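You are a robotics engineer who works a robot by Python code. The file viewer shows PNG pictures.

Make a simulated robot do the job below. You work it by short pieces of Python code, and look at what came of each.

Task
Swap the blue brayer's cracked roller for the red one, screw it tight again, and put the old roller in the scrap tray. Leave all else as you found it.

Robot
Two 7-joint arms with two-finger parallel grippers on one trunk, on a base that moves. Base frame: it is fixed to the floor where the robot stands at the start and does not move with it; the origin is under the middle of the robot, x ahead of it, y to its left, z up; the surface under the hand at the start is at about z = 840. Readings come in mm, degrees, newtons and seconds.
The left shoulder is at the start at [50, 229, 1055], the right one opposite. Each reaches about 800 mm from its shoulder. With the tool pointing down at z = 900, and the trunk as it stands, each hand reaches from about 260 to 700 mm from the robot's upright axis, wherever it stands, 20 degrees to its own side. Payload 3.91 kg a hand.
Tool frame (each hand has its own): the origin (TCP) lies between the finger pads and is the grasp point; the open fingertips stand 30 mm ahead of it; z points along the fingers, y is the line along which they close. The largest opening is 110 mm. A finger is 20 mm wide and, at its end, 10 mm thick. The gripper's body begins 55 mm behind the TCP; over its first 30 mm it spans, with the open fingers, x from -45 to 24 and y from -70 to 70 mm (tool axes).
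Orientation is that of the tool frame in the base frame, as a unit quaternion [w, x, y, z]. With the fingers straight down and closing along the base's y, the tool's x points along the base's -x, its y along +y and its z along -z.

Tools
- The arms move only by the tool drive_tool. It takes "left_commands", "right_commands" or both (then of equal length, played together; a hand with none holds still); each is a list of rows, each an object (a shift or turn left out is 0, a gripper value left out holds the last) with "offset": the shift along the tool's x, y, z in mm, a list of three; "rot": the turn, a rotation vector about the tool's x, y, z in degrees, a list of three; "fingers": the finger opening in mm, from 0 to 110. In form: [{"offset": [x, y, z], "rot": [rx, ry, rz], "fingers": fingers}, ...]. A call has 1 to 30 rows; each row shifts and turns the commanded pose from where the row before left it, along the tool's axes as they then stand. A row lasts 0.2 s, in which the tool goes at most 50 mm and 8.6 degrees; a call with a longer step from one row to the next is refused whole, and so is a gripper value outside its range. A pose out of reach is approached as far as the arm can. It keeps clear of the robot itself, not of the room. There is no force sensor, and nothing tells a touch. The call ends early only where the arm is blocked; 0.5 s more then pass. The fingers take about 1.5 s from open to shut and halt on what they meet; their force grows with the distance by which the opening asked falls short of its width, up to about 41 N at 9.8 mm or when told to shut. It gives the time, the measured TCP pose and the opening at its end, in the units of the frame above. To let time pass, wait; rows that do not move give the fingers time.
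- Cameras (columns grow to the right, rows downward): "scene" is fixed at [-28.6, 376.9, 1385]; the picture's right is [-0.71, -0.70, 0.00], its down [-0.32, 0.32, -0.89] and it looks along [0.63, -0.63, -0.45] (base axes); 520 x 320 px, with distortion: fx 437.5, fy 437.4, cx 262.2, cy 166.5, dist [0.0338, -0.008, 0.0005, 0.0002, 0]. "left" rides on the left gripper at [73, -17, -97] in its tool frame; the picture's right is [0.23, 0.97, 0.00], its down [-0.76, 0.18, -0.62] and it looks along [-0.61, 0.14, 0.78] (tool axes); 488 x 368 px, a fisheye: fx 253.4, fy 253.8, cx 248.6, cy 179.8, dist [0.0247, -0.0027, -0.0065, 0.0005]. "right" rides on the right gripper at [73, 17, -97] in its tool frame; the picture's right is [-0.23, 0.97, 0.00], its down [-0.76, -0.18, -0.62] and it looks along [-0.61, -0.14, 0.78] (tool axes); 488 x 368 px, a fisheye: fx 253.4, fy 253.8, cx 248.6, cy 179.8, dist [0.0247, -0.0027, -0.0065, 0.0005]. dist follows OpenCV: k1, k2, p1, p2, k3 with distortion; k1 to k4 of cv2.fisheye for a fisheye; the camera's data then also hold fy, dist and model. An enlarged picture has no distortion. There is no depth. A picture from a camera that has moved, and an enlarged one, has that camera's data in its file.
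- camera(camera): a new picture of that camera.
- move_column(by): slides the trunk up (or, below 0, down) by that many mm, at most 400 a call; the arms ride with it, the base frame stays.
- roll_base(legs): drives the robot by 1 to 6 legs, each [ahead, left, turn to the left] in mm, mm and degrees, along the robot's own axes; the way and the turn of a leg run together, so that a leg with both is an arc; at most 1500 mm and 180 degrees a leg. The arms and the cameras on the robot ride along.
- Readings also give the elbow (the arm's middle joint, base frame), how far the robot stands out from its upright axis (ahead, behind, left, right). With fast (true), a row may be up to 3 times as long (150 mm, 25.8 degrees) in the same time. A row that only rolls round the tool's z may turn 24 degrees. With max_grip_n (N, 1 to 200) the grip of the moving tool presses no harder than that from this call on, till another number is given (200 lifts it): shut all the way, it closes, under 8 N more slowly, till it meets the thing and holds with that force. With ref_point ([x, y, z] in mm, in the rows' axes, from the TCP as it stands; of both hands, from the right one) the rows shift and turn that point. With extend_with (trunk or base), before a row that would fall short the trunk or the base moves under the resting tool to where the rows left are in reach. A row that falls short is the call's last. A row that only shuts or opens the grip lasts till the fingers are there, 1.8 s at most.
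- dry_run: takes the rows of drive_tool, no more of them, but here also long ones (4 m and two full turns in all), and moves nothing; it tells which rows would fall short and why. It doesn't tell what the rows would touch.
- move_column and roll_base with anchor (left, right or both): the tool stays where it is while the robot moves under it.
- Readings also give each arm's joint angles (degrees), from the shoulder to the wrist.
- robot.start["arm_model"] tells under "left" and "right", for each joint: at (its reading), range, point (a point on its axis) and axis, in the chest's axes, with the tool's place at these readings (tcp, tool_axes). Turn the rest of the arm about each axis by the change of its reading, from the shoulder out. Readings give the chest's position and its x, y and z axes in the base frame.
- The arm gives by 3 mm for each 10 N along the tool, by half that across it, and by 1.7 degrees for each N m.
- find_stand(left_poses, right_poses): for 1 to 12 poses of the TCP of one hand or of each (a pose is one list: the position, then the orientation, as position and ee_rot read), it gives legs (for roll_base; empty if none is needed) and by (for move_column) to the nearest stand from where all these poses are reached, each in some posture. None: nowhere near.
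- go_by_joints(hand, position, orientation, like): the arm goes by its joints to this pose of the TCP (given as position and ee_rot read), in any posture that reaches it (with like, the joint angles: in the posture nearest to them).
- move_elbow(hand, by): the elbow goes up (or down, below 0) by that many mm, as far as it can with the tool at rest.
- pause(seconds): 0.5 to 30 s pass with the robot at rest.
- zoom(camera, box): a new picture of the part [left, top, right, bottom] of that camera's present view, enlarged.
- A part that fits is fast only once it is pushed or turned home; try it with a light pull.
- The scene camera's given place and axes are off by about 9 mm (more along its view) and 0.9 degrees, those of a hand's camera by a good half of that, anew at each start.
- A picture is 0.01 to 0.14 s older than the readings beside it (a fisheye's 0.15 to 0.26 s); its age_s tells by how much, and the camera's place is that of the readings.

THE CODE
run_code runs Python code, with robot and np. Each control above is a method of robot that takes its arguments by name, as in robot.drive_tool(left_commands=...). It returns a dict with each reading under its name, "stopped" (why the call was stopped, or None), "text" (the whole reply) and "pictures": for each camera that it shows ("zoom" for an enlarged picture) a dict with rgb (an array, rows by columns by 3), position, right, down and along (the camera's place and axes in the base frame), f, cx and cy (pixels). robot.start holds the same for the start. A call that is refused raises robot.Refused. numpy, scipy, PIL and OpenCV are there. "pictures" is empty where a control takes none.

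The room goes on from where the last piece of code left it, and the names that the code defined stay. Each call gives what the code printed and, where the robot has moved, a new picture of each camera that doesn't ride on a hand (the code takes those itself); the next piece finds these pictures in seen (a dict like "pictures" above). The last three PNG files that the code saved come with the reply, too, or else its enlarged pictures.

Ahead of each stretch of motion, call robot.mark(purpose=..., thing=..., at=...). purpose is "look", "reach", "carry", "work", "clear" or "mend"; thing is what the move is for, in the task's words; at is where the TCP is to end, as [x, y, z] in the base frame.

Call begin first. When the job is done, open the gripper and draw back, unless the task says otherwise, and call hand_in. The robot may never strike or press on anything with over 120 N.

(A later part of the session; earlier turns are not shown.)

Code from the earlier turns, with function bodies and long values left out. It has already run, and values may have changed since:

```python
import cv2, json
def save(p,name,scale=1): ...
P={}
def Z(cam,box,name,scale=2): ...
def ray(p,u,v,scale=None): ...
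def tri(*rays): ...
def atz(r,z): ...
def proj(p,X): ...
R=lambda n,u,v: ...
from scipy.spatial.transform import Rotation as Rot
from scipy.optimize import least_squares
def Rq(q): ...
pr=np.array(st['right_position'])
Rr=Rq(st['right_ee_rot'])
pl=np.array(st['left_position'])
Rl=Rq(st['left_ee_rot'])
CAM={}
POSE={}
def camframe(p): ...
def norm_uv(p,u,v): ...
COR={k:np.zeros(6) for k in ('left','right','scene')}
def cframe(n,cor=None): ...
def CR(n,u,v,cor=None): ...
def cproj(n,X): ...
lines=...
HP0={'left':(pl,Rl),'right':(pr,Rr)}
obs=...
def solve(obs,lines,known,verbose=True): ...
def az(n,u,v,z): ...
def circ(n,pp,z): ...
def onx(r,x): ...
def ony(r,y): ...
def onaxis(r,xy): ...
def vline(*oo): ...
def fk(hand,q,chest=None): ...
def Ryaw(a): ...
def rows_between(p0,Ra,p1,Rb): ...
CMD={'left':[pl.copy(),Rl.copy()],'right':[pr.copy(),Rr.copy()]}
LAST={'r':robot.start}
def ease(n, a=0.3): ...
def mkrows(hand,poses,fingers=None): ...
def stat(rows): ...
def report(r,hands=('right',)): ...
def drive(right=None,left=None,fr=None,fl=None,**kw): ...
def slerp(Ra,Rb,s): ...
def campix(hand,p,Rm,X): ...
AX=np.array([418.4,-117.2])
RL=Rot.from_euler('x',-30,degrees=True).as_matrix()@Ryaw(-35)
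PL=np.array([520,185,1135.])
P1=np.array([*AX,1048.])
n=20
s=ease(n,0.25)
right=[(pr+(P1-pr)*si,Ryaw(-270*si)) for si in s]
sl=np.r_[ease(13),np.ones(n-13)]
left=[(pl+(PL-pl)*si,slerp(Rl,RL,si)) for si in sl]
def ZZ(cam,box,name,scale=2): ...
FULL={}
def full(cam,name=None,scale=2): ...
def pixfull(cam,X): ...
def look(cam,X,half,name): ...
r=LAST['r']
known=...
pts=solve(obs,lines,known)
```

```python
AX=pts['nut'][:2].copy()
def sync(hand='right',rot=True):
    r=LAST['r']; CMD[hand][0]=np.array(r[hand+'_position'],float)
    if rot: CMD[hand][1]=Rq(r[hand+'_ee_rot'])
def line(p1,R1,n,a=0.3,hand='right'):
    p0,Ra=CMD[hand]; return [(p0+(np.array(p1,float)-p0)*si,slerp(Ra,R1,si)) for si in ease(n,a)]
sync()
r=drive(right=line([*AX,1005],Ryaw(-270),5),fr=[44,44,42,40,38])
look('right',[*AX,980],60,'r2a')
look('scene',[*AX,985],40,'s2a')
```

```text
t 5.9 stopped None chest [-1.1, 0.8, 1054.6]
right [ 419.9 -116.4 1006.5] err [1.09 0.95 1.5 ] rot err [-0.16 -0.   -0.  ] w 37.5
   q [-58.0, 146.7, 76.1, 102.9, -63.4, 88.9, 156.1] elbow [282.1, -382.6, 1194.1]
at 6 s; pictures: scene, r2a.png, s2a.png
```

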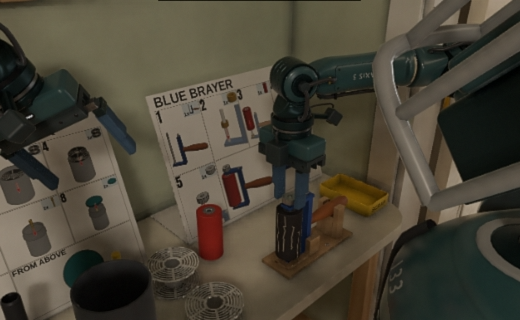

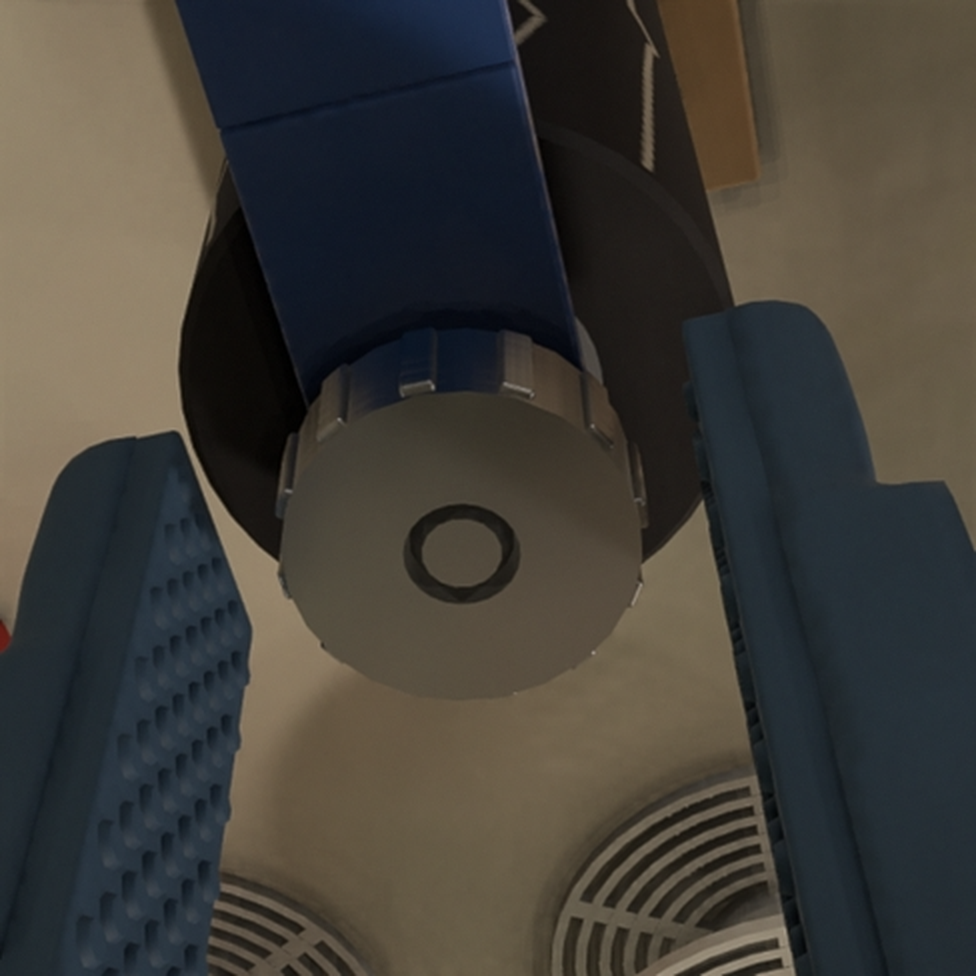

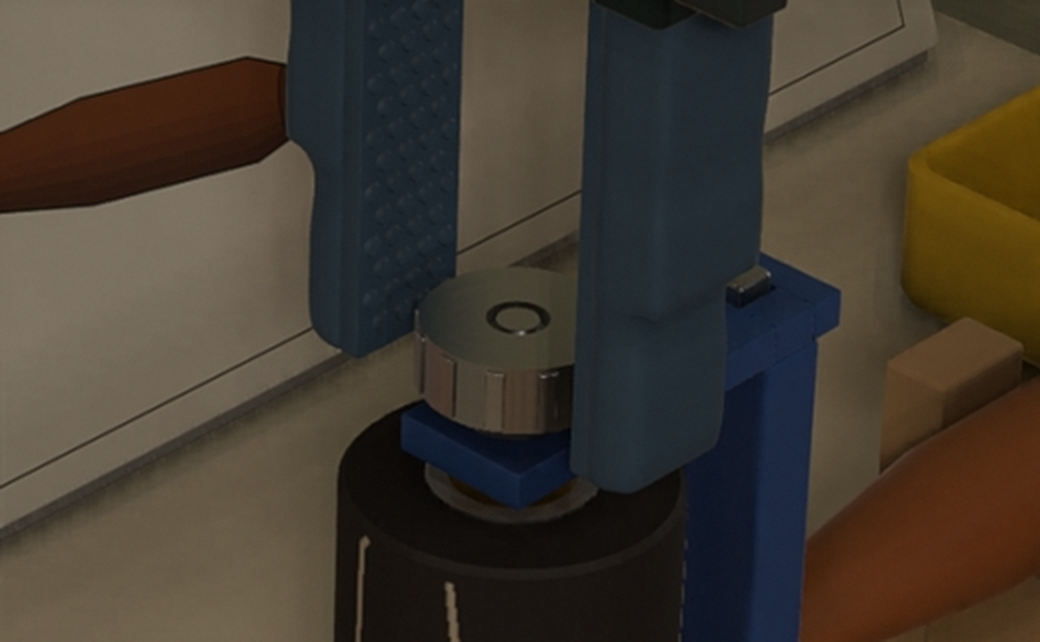

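```python
def toolray(n,u,v):
    o,d=CR(n,u,v); p,Rm=POSE[n]; return Rm.T@(o-p),Rm.T@d
np.set_printoptions(precision=2)
print(POSE['r2a'][0],P['r2a']['position'], POSE['r2a'][1].T@(P['r2a']['position']-POSE['r2a'][0]), POSE['r1a'][1].T@(P['r1a']['position']-POSE['r1a'][0]),Rr.T@(P['r0a']['position']-pr))
for z in (19,20,21,22): print(z,atz(toolray('r2a',462,553),z))
print('r1a',atz(toolray('r1a',528,735),63.1))
# fingertip corner in the scene pictures
p,Rm=POSE['r2a']
print(cproj('s2a',p+Rm@np.array([-10,-18.75,30])),cproj('s2a',p+Rm@np.array([-10,18.75,30])),cproj('s2a',pts['nut']))
p,Rm=POSE['r1a']
print(cproj('s1a',p+Rm@np.array([-10,-22.2,30])),cproj('s1a',p+Rm@np.array([-10,22.2,30])),cproj('s1a',pts['nut']))
look('left',[*AX,985],25,'l2a')
p,Rm=POSE['r2a']
print(cproj('l2a',p+Rm@np.array([-10,-18.75,30])),cproj('l2a',p+Rm@np.array([-10,18.75,30])),cproj('l2a',pts['nut']))
print(POSE['l2a'][0],POSE['l1a'][0])
print(fk('right',LAST['r']['right_joint angles'],LAST['r']['chest position'])[0])
print(LAST['r']['text'])
```

```text
[ 419.9 -116.4 1006.5] [ 403.8 -189.3 1102.9] [ 73.17  16.1  -96.19] [ 72.52  17.1  -97.2 ] [ 72.3  16.9 -96.4]
19 [ 1.89 -0.45 19.  ]
20 [ 1.28 -0.59 20.  ]
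21 [ 0.67 -0.72 21.  ]
22 [ 0.05 -0.86 22.  ]
r1a [-0.97 -0.14 63.1 ]
[355.84 347.69] [559.34 453.79] [518.69 317.13]
[341.71 199.41] [561.38 304.84] [484.77 421.51]
[770.9  668.58] [541.19 320.21] [551.15 542.83]
[ 521.2  186.2 1134.1] [ 521.4  185.9 1133.9]
[ 418.72 -115.88 1005.76]
clock: 5.9
left_position: [521.2, 186.2, 1134.1]
left_ee_rot: [0.078, 0.288, 0.922, -0.247]
left_gripper_width: 110.1
left_joint angles: [108.2, 36.9, -72.5, 66.0, -61.6, 103.2, -172.5]
left_elbow: [293.2, 399.0, 1139.9]
right_position: [419.9, -116.4, 1006.5]
right_ee_rot: [-0.001, -0.707, 0.707, -0.001]
right_gripper_width: 37.5
right_joint angles: [-58.0, 146.7, 76.1, 102.9, -63.4, 88.9, 156.1]
right_elbow: [282.1, -382.6, 1194.1]
right joints allow a turn about the tool's z of: [10.0, -330.0]
trunk travel left (down, up): [-275.0, 228.0]
robot x, y, heading: [-0.4, -0.2, -0.2]
stands out: [573.0, 295.0, 468.0, 447.0]
chest position: [-1.1, 0.8, 1054.6]
chest axes: [[1.0, 0.0, 0.0001], [0.0, 1.0, 0.0], [-0.0001, 0.0, 1.0]]
at 6 s; pictures: l2a.png
```

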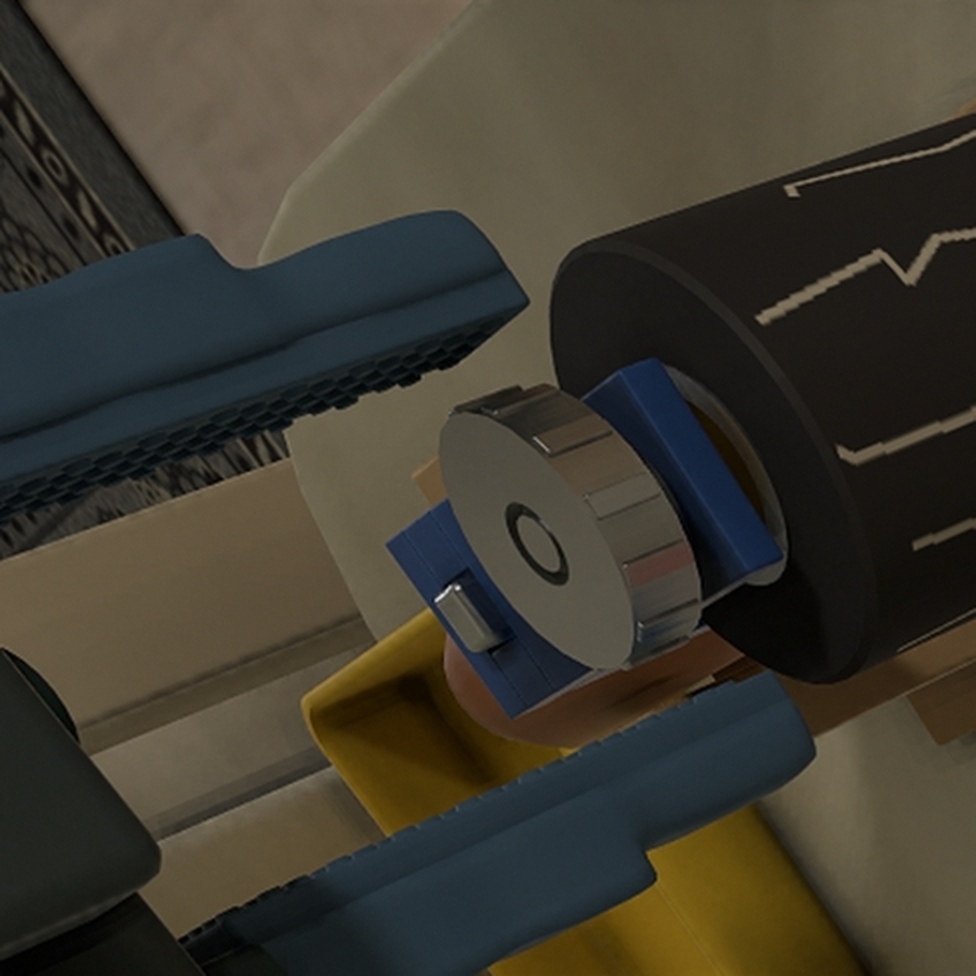

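```python
NOM={'right':np.array([73,17,-97.]),'left':np.array([73,-17,-97.])}
NOMR={h:HP0[h][1].T@camframe(P[n])[1] for h,n in (('right','r0a'),('left','l0a'))}
STOP={}   # picture -> stop key ; STOPS[key]=(hand, p, R)
STOPS={}
def regstop(n):
    h=CAM[n]
    if h=='scene': return
    key=(h,)+tuple(np.round(P[n]['position'],1))
    o,M=camframe(P[n]); Rm=M@NOMR[h].T; p2=o-Rm@NOM[h]
    if key not in STOPS: STOPS[key]=[h,(p2+POSE[n][0])/2,Rm,np.zeros(6)]
    STOP[n]=key
for n in P:
    if n in POSE: regstop(n)
MC={'left':np.zeros(6),'right':np.zeros(6),'scene':COR['scene'].copy()}
def hpose(key,dl=None):
    h,p,Rm,d=STOPS[key]; d=d if dl is None or key not in dl else dl[key]
    return p+d[:3],Rot.from_rotvec(np.radians(d[3:])).as_matrix()@Rm
def mount(h,mc=None):
    c=(MC if mc is None else mc)[h]
    return NOM[h]+c[:3], NOMR[h]@Rot.from_rotvec(np.radians(c[3:])).as_matrix()
_old_cframe=cframe
def cframe(n,mc=None,dl=None):
    h=CAM[n]
    if h=='scene':
        o,M=camframe(P[n]); c=(MC if mc is None else mc)['scene']; return o+M@c[:3], M@Rot.from_rotvec(np.radians(c[3:])).as_matrix()
    t,Mc=mount(h,mc)
    if n=='_t' or n not in STOP:
        o,M=camframe(P[n]); Rm=M@NOMR[h].T; p=o-Rm@NOM[h]
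    else: p,Rm=hpose(STOP[n],dl)
    return p+Rm@t,Rm@Mc
def toolray(n,u,v):
    t,Mc=mount(CAM[n]); return t,Mc@norm_uv(P[n],u,v)
def tproj(n,X):
    t,Mc=mount(CAM[n]); q=dict(P[n]); q['position']=t; q['right'],q['down'],q['along']=Mc.T; return proj(q,X)
_ZZ=ZZ
def ZZ(cam,box,name,scale=2):
    p=_ZZ(cam,box,name,scale); regstop(name); return p
K2=[(n,uv,STOP[{'right':'r0a','left':'l0a','r1':'r1a'}[h]],a) for n,uv,h,a in known]
K2+=[('s1a',(341,199),STOP['r1a'],(-10,-22.2,30)),('s2a',(360,358),STOP['r2a'],(-10,-18.75,30)),('r2a',(684,320),STOP['r2a'],(10,18.75,30)),('r2a',(179,431),STOP['r2a'],(10,-18.75,30)),
     ('l2a',(531,302),STOP['r2a'],(-10,18.75,30)),('l2a',(769,673),STOP['r2a'],(-10,-18.75,30))]
obs['nut']+=[('r2a',462,553),('l2a',538,543),('s2a',518,318)]
obs['seam1']=[('r1a',565,402),('r2a',519,63),('r0a',402,588),('l0b',427,337)]
obs['seam2']=[('r1a',371,447),('r2a',219,129),('l0b',473,540)]
obs['base1']+=[('r2a',758,182)]
def solve2(obs,lines,K2,verbose=True):
    names=list(obs); X0=[tri(*[CR(*o) for o in obs[k]])[0] for k in names]; cams=['left','right','scene']
    ob=[(i,o[0],norm_uv(P[o[0]],o[1],o[2])) for i,k in enumerate(names) for o in obs[k]]
    ln=[(n,norm_uv(P[n],*uv),np.array(a,float),np.array(d,float)) for n,uv,a,d in lines]
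    kn=[(n,norm_uv(P[n],*uv),key,np.array(a,float)) for n,uv,key,a in K2]
    pics=set([o[1] for o in ob]+[k[0] for k in kn]); keys=sorted(set([STOP[n] for n in pics if n in STOP]+[k[2] for k in kn]))
    b=20+6*len(keys)
    def f(x,det=False):
        mc={c:x[6*i:6*i+6] for i,c in enumerate(cams)}; ins=x[18:20]; dl={k:x[20+6*i:26+6*i] for i,k in enumerate(keys)}; X=x[b:].reshape(-1,3); r=[]; D=[]
        fr={n:cframe(n,mc,dl) for n in pics}; hp={k:hpose(k,dl) for k in keys}; mt={h:mount(h,mc) for h in ('left','right')}
        def inset(a): return a+np.array([-np.sign(a[0])*ins[0],np.sign(a[1])*ins[1],0])
        for i,n,c in ob:
            o,M=fr[n]; e=np.cross(M@c,X[i]-o); r+=list(e/0.2); D.append((names[i],n,np.linalg.norm(e)))
        for n,c,a,d in ln:
            o,M=mt[CAM[n]]; nn=np.cross(M@c,d); nn/=np.linalg.norm(nn); e=nn@(inset(a)-o); r.append(e/0.2); D.append(('line',n,e))
        for n,c,key,a in kn:
            o,M=fr[n]; p,Rm=hp[key]; e=np.cross(M@c,p+Rm@inset(a)-o); r+=list(e/(0.6 if CAM[n]=='scene' else 0.3)); D.append(('known',n,np.linalg.norm(e)))
        for c in cams:
            s=(6,0.6) if c=='scene' else (3,0.35); r+=list(mc[c][:3]/s[0])+list(mc[c][3:]/s[1])
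        r+=list(ins/0.5)
        for k in keys: r+=list(dl[k][:3]/0.45)+list(dl[k][3:]/0.08)
        return D if det else np.array(r)
    x0=np.r_[np.concatenate([MC[c] for c in cams]),0,0,np.concatenate([STOPS[k][3] for k in keys]),np.ravel(X0)]
    s=least_squares(f,x0,method='lm')
    for i,c in enumerate(cams): MC[c]=s.x[6*i:6*i+6]
    for i,k in enumerate(keys): STOPS[k][3]=s.x[20+6*i:26+6*i]
    sd=np.sqrt(np.diag(np.linalg.inv(s.jac.T@s.jac)))
    pts={k:s.x[b+3*i:b+3+3*i] for i,k in enumerate(names)}
    if verbose:
        for i,c in enumerate(cams): print(c,MC[c],'+-',sd[6*i:6*i+6])
        print('inset',s.x[18:20])
        for k in keys: print(k[0],hpose(k)[0],STOPS[k][3])
        for i,k in enumerate(names): print(k,pts[k],'+-',sd[b+3*i:b+3+3*i])
        print([(a,b_,round(float(e),2)) for a,b_,e in f(s.x,True) if abs(e)>0.35])
    return pts
pts=solve2(obs,lines,K2)
p,Rm=hpose(STOP['r2a']); print('nut in tool',Rm.T@(pts['nut']-p), 'tilt',Rm[:,2])
```

```text
left [-2.24 -0.86  1.98 -0.   -0.01 -0.18] +- [0.28 0.26 0.31 0.09 0.09 0.07]
right [ 2.97  0.45 -6.66 -0.15  0.62  0.23] +- [0.26 0.29 0.34 0.09 0.1  0.07]
scene [-8.26  3.53  6.81 -0.04 -0.88 -0.38] +- [2.05 2.19 1.54 0.17 0.16 0.11]
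inset [0.32 0.83]
left [ 465.33   49.56 1145.84] [ 0.28 -0.24 -0.51  0.02 -0.09 -0.02]
left [ 521.12  187.45 1134.97] [-0.16  0.14 -0.35  0.07  0.01 -0.02]
left [ 521.2   186.88 1135.21] [-0.23 -0.13  0.13 -0.01  0.02 -0.06]
right [ 388.45 -257.59 1142.67] [ 0.4  -0.34  0.67 -0.   -0.01  0.01]
right [ 419.19 -117.37 1049.02] [0.43 0.7  0.52 0.06 0.01 0.05]
right [ 419.65 -116.72 1005.62] [-0.78 -0.13 -0.42 -0.02 -0.01 -0.03]
nut [ 419.19 -116.89  986.32] +- [0.27 0.27 0.32]
peg [ 419.04 -162.9   974.6 ] +- [0.3  0.3  0.39]
red [540.62 -29.55 941.26] +- [0.48 0.38 0.67]
c1 [ 408.32 -172.66  972.08] +- [0.31 0.33 0.4 ]
c2 [ 430.02 -172.74  972.44] +- [0.3 0.3 0.4]
c3 [ 408.5  -105.79  970.88] +- [0.29 0.3  0.36]
screw [ 395.57 -206.75  848.61] +- [0.42 0.42 0.85]
card [ 588.96 -429.99  846.21] +- [0.97 1.18 1.48]
base1 [384.46 -81.34 845.74] +- [0.38 0.35 0.78]
base2 [ 384.71 -275.36  847.21] +- [0.46 0.52 0.97]
seam1 [ 408.   -146.61  971.1 ] +- [0.29 0.29 0.44]
seam2 [ 429.91 -146.92  971.78] +- [0.3  0.3  0.47]
[('c3', 's0a', 0.44), ('base1', 'r0a', 0.48), ('base1', 'l0a', 0.52), ('seam1', 'r0a', 0.83), ('seam1', 'l0b', 0.58), ('known', 'lf1', 0.48), ('known', 'sf1', 0.91), ('known', 'sf2', 0.42), ('known', 'l1a', 0.37), ('known', 's1a', 0.66), ('known', 'l2a', 0.42), ('known', 'l2a', 0.54)]
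nut in tool [ 0.07  0.5  19.3 ] tilt [ 0.   -0.01 -1.  ]
at 6 s; pictures: none, as the robot has not moved
```

```python
def rawdrive(rows,**kw):
    r=robot.drive_tool(right_commands=rows,**kw)
    p,Rm=CMD['right']
    for row in rows:
        p=p+Rm@np.array(row.get('offset',[0,0,0]),float); Rm=Rm@Rot.from_rotvec(np.radians(row.get('rot',[0,0,0]))).as_matrix()
    CMD['right']=[p,Rm]; report(r)
    if r['stopped']: print(r['text'])
    return r
CMD['right']=[hpose(STOP['r2a'])[0].copy(),hpose(STOP['r2a'])[1].copy()]
robot.mark(purpose='work',thing='thumb nut of the blue brayer (unscrew)',at=[419,-117,1006])
r=rawdrive([{'fingers':0}])
look('right',[*AX,980],60,'r3a')
r=rawdrive([{'rot':[0,0,-a]} for a in (4,8,12,15,17,17,12,5)]); YAW=-180
look('right',[*AX,980],60,'r3b')
ZZ('scene',[252,175,332,225],'s3b')
```

```text
t 6.4 stopped None chest [-1.0, 0.8, 1054.7]
right [ 420.1 -116.6 1006.3] err [0.45 0.12 0.68] rot err [0.54 0.52 0.1 ] w 26.0
   q [-58.2, 146.6, 76.2, 102.7, -63.1, 88.9, 155.8] elbow [280.8, -384.7, 1191.8]
t 8.4 stopped None chest [-0.3, 0.9, 1055.6]
right [ 419.4 -116.9 1006.6] err [-0.25 -0.18  0.98] rot err [ 0.18 -0.    0.36] w 25.9
   q [-57.7, 146.6, 75.5, 103.2, -63.1, 88.3, 65.5] elbow [281.3, -382.7, 1195.8]
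at 8 s; pictures: scene, r3a.png, r3b.png, s3b.png
```

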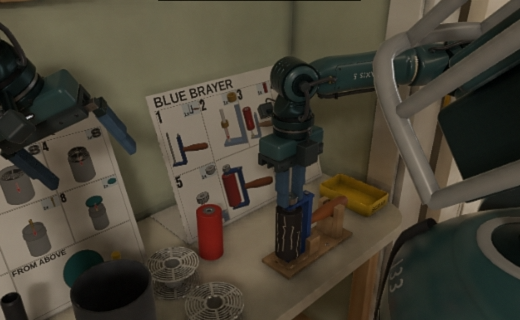

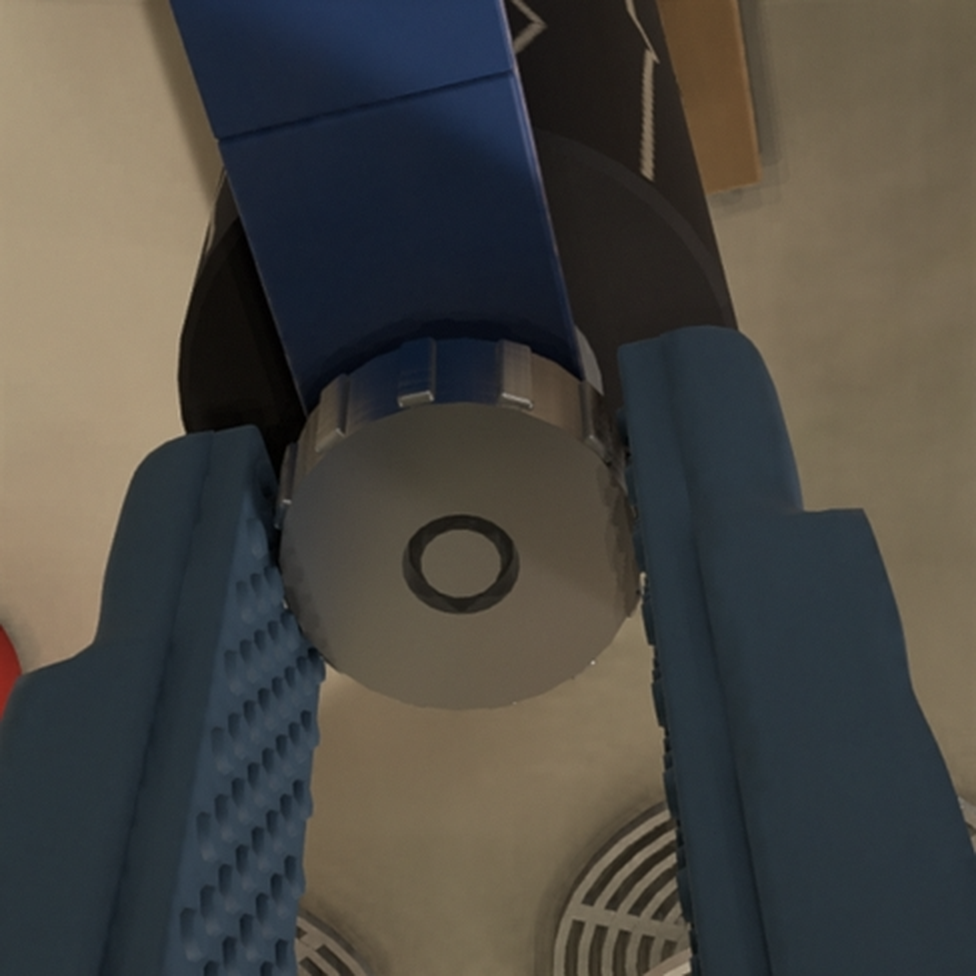

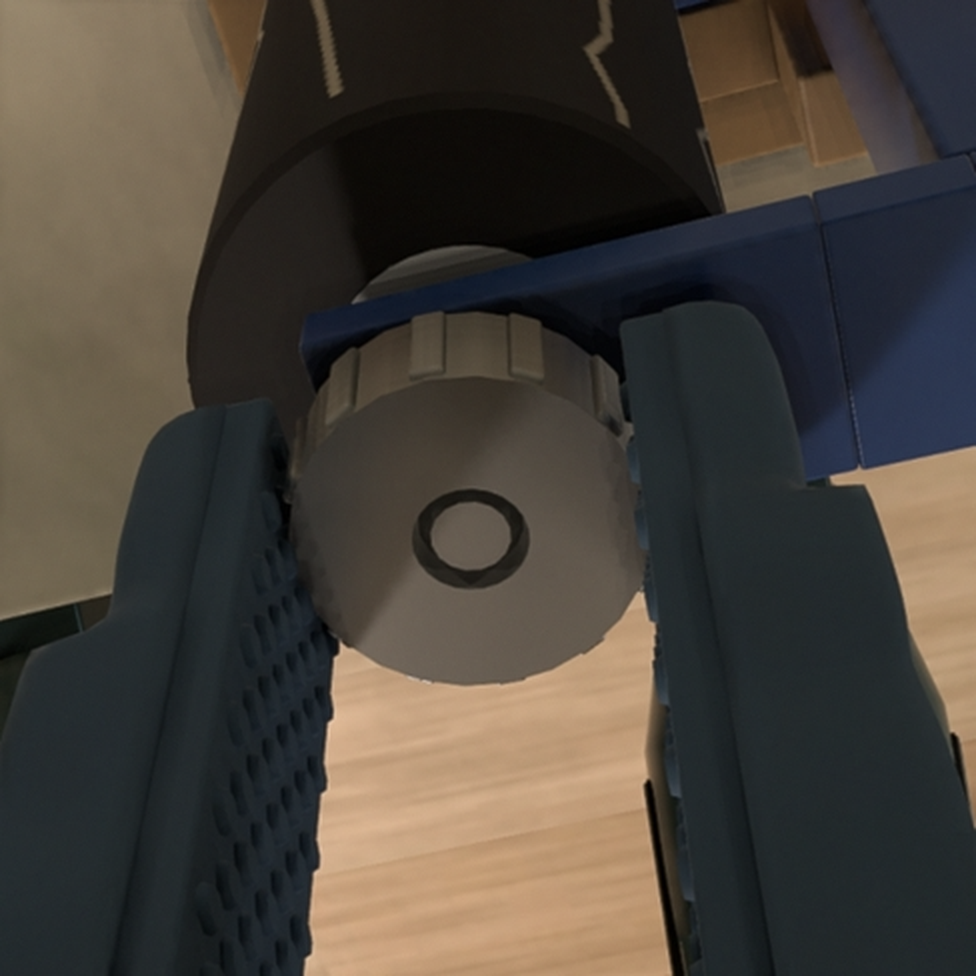

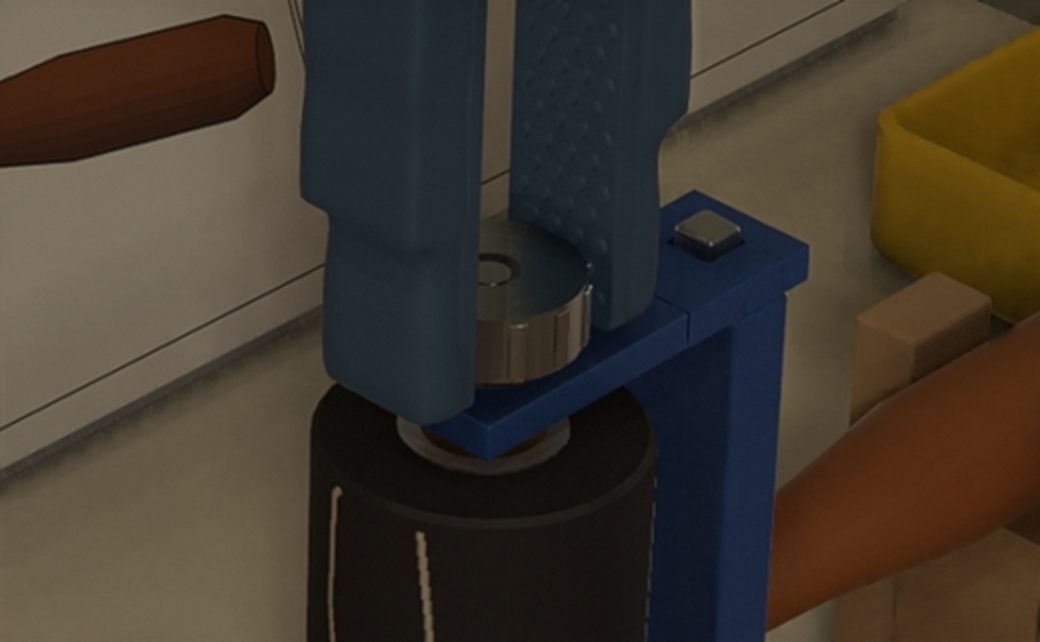

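```python
def rollrows(total,vmax=23.5):
    n=int(np.ceil(abs(total)/vmax))+2
    while True:
        s=ease(n,min(0.5,2.0/n)); d=np.diff(np.r_[0,s])*total
        if np.abs(d).max()<=vmax: break
        n+=1
    return [{'rot':[0,0,float(x)]} for x in d]
r=rawdrive(rollrows(-225)); YAW+=225
look('right',[*AX,980],60,'r3c')
ZZ('scene',[252,175,332,225],'s3c')
look('left',[*AX,985],25,'l3c')
```

```text
t 11.1 stopped None chest [-0.2, 0.9, 1056.0]
right [ 418.7 -115.6 1004.9] err [-0.95  1.12 -0.72] rot err [ 0.23 -0.04  0.41] w 25.9
   q [-59.2, 146.3, 77.6, 103.2, -64.3, 89.5, -158.7] elbow [283.9, -382.9, 1187.4]
at 11 s; pictures: scene, r3c.png, s3c.png, l3c.png
```

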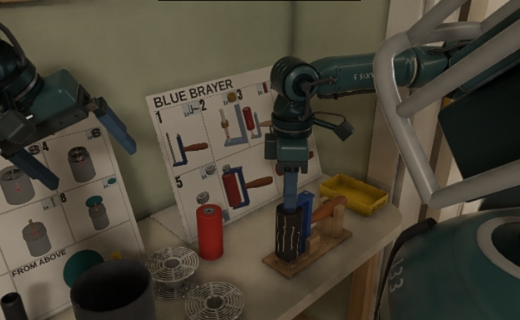

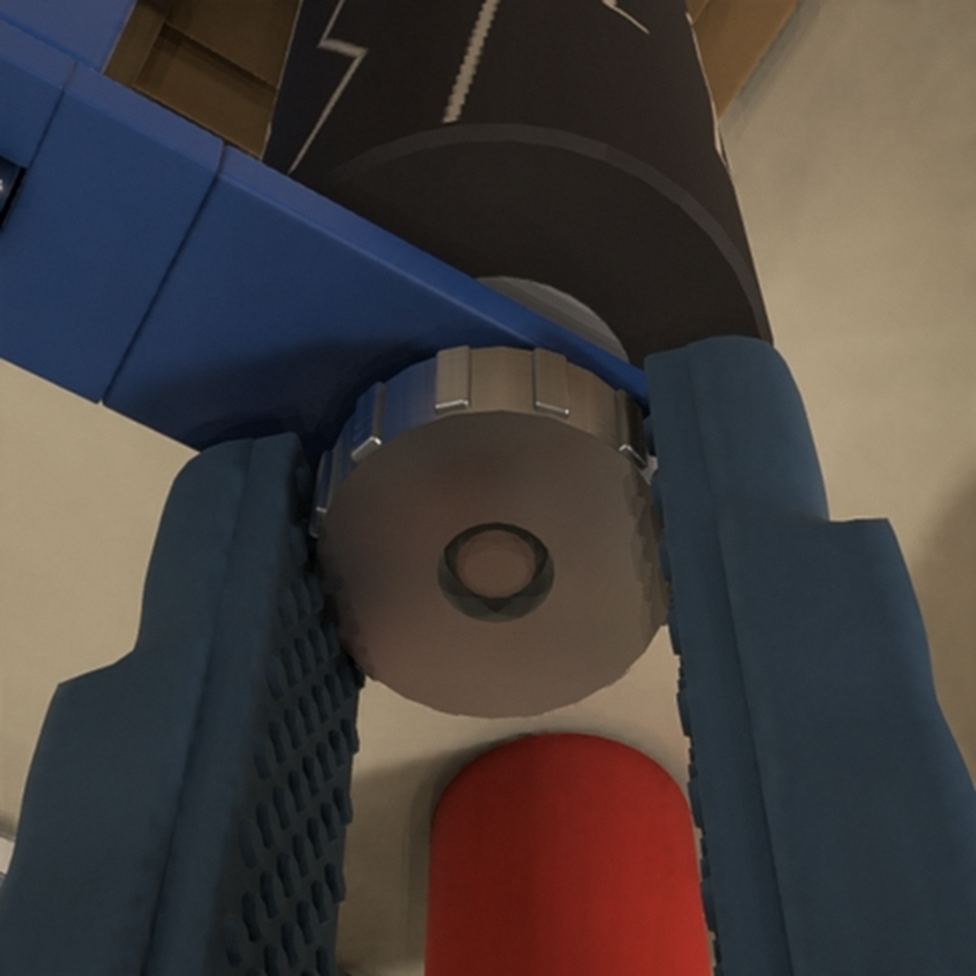

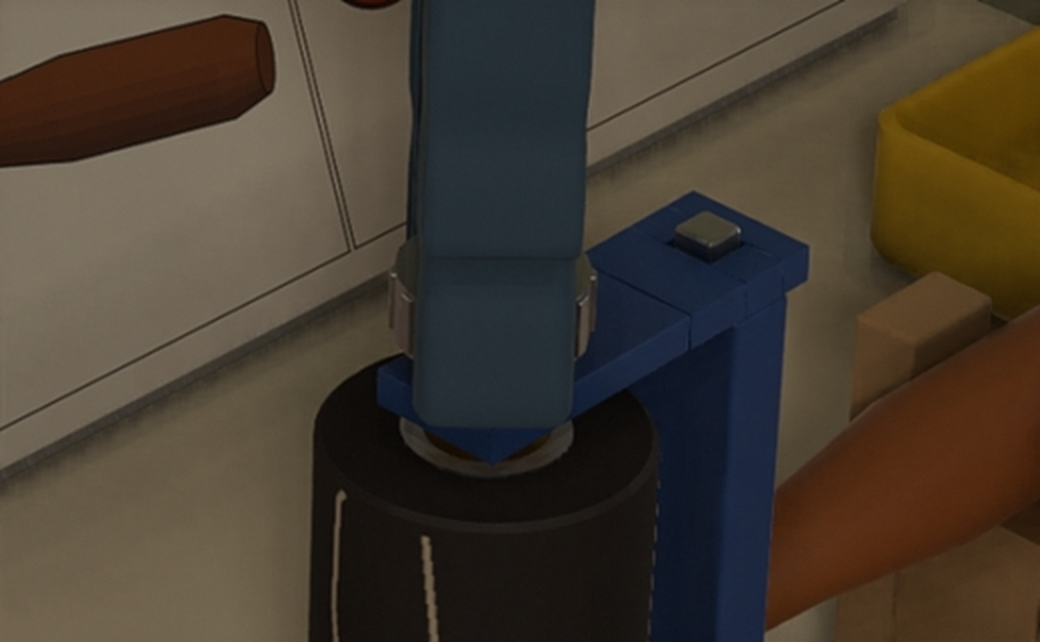

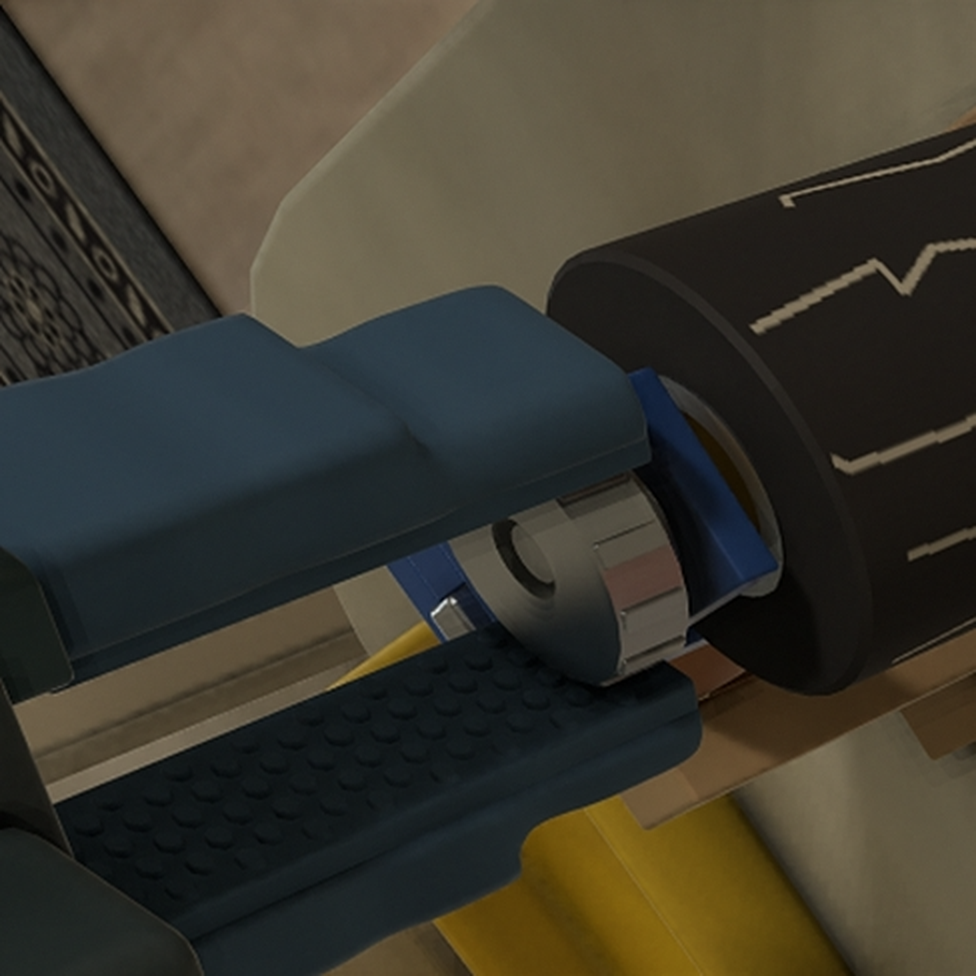

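```python
full('right'); 
t,Mc=mount('right'); c=Mc.T@(np.array([0,0,22.])-t); p=FULL['right']
K=np.array([[p['f'],0,p['cx']],[0,p['fy'],p['cy']],[0,0,1]])
uv=cv2.fisheye.distortPoints(np.array([[c[:2]/c[2]]]),K,np.array(p['dist']))[0,0]; print(uv)
NB=[int(uv[0])-45,int(uv[1])-55,int(uv[0])+45,int(uv[1])+35]
ZZ('right',NB,'n1')
SB=[252,175,332,225]
TURN=315
r=rawdrive([{'fingers':36},{'offset':[0,0,-1.1]}]+rollrows(322)); YAW-=322
r=rawdrive([{'fingers':0}]+rollrows(-330)+[{'offset':[0,0,-2.4]}]); YAW+=330; TURN+=330
ZZ('right',NB,'n2'); ZZ('scene',SB,'s4')
```

```text
[245.99 148.81]
t 15.4 stopped None chest [-0.1, 1.2, 1053.9]
right [ 419.  -115.2 1004.6] err [-0.65  1.51 -2.12] rot err [ 0.2  -0.13 -0.2 ] w 35.7
   q [-57.0, 146.9, 74.9, 103.0, -62.7, 88.0, 162.8] elbow [278.5, -382.0, 1196.0]
t 19.8 stopped None chest [-0.0, 1.1, 1054.2]
right [ 419.7 -117.  1005.9] err [ 0.06 -0.3  -3.22] rot err [0.35 0.27 0.25] w 26.0
   q [-59.2, 146.5, 77.7, 102.8, -64.0, 89.9, -166.8] elbow [283.1, -382.9, 1189.4]
at 20 s; pictures: scene, n1.png, n2.png, s4.png
```

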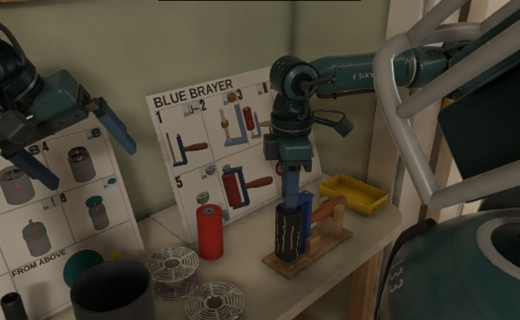

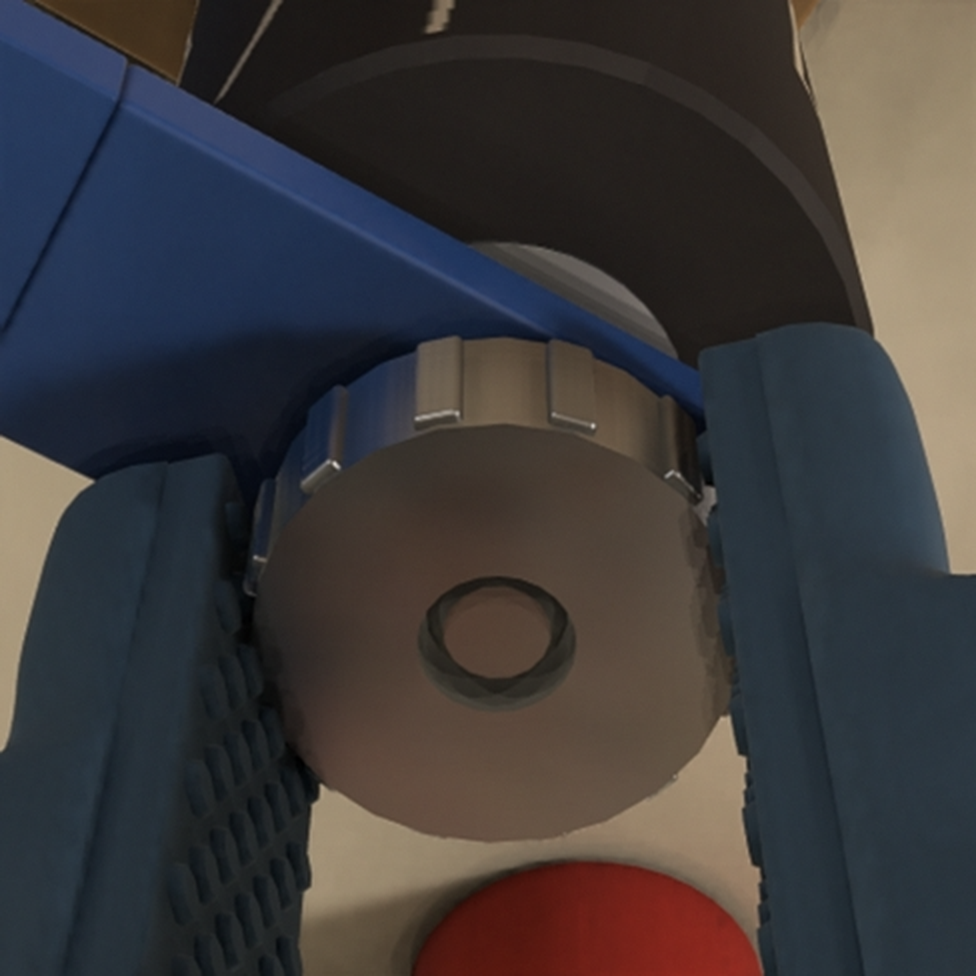

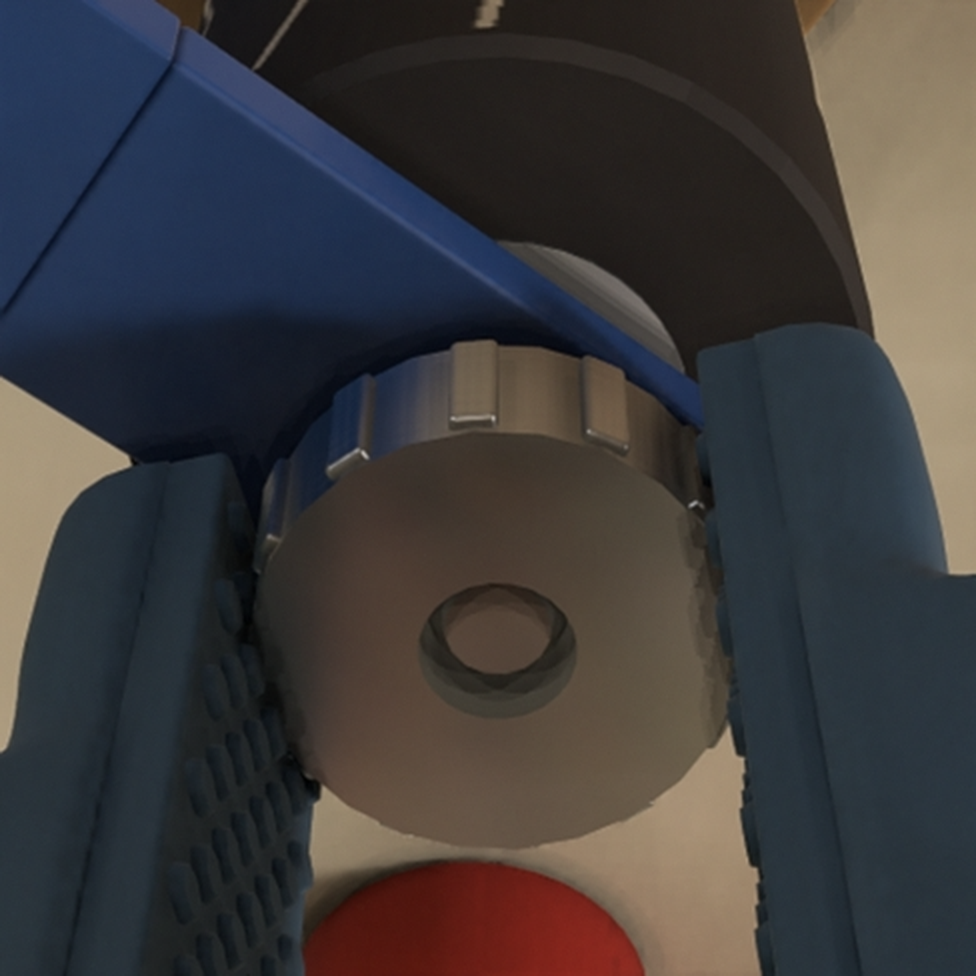

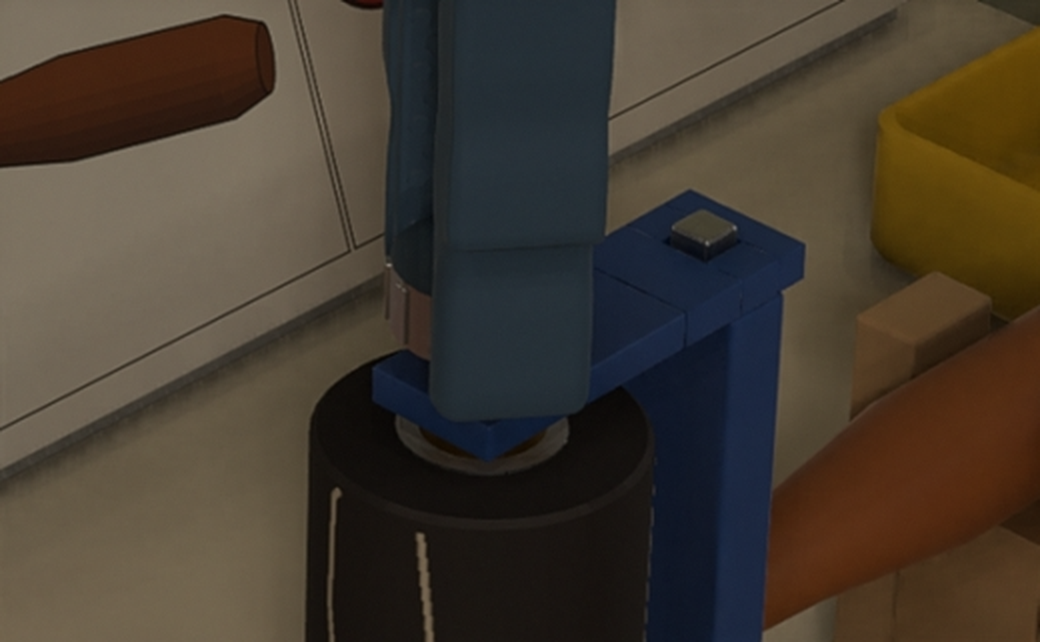

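```python
def unscrew(name,dz=0.6,pull=2.4):
    global YAW,TURN
    r=rawdrive([{'fingers':36},{'offset':[0,0,dz]}]+rollrows(330)); YAW-=330
    r=rawdrive([{'fingers':0}]+rollrows(-330)+[{'offset':[0,0,-pull]}]); YAW+=330; TURN+=330
    ZZ('right',NB,name); ZZ('scene',SB,'s'+name); print(TURN,hpose(STOP[name])[0])
for n in ('r3a','r3b','r3c','n2'): print(n,hpose(STOP[n])[0],POSE[n][0])
unscrew('n3')
```

```text
r3a [ 420.56 -116.53 1005.63] [ 420.1 -116.6 1006.3]
r3b [ 419.51 -116.62 1005.9 ] [ 419.4 -116.9 1006.6]
r3c [ 419.   -115.81 1005.64] [ 418.7 -115.6 1004.9]
n2 [ 419.85 -116.54 1006.37] [ 419.7 -117.  1005.9]
t 24.3 stopped None chest [-0.3, 0.2, 1053.5]
right [ 418.8 -117.2 1007.7] err [-0.84 -0.5  -0.82] rot err [ 0.38  0.19 -0.04] w 35.5
   q [-55.9, 146.9, 73.9, 102.9, -61.7, 87.5, 162.1] elbow [277.0, -384.2, 1202.8]
t 28.8 stopped None chest [-0.2, 0.1, 1053.7]
right [ 418.9 -117.3 1009.4] err [-0.74 -0.61 -1.52] rot err [0.5  0.21 0.25] w 24.1
   q [-57.7, 146.5, 76.4, 102.9, -62.9, 89.1, -167.3] elbow [280.8, -386.8, 1193.2]
975 [ 419.15 -116.59 1008.95]
at 29 s; pictures: scene, n3.png, sn3.png
```

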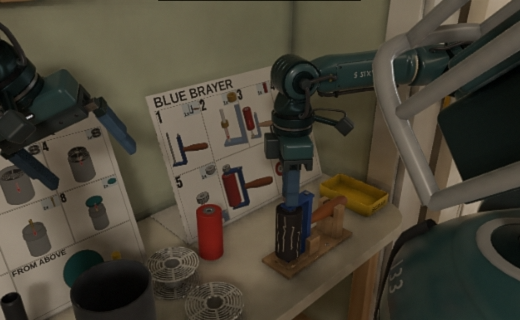

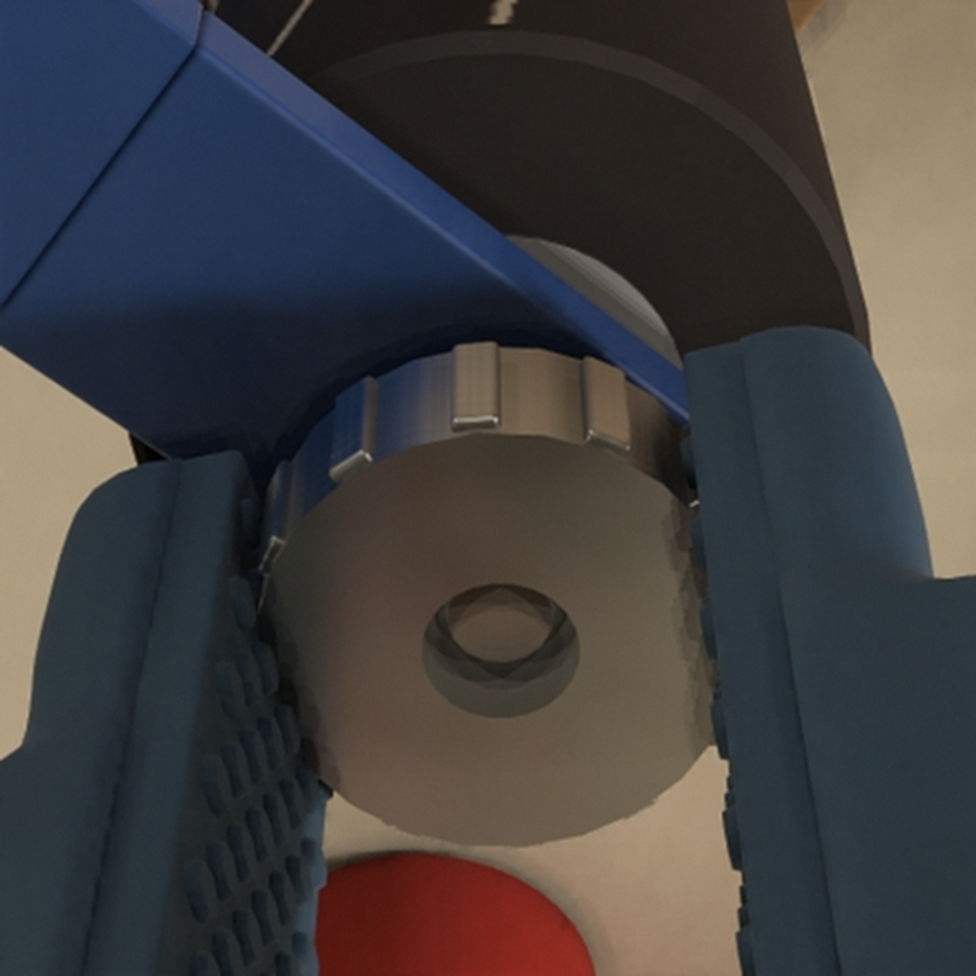

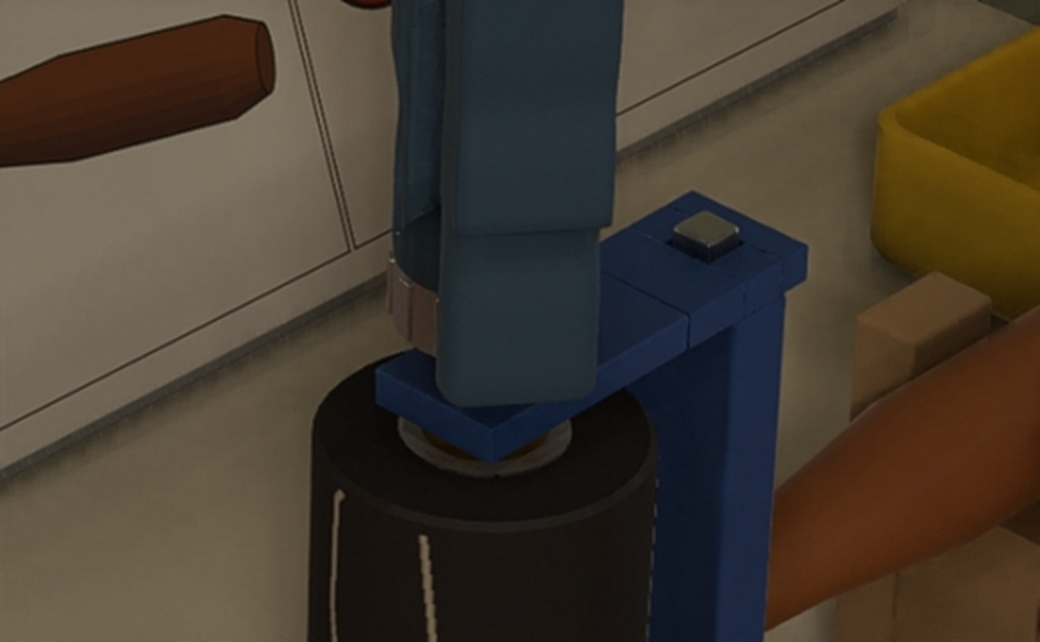

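```python
unscrew('n4',dz=1.5)
```

```text
t 33.3 stopped None chest [-0.2, 0.1, 1053.8]
right [ 418.4 -115.5 1009.2] err [-1.24  1.2  -0.22] rot err [0.37 0.03 0.12] w 36.1
   q [-57.2, 146.7, 75.7, 102.7, -62.5, 88.7, 162.6] elbow [280.8, -381.3, 1192.7]
t 37.8 stopped None chest [0.9, 0.2, 1055.6]
right [ 419.4 -116.2 1010.5] err [-0.24  0.48 -1.32] rot err [0.3  0.11 0.25] w 25.5
   q [-59.6, 146.3, 78.7, 102.7, -64.3, 90.7, -166.7] elbow [283.5, -385.7, 1188.1]
1305 [ 419.85 -116.42 1010.03]
at 38 s; pictures: scene, n4.png, sn4.png
```

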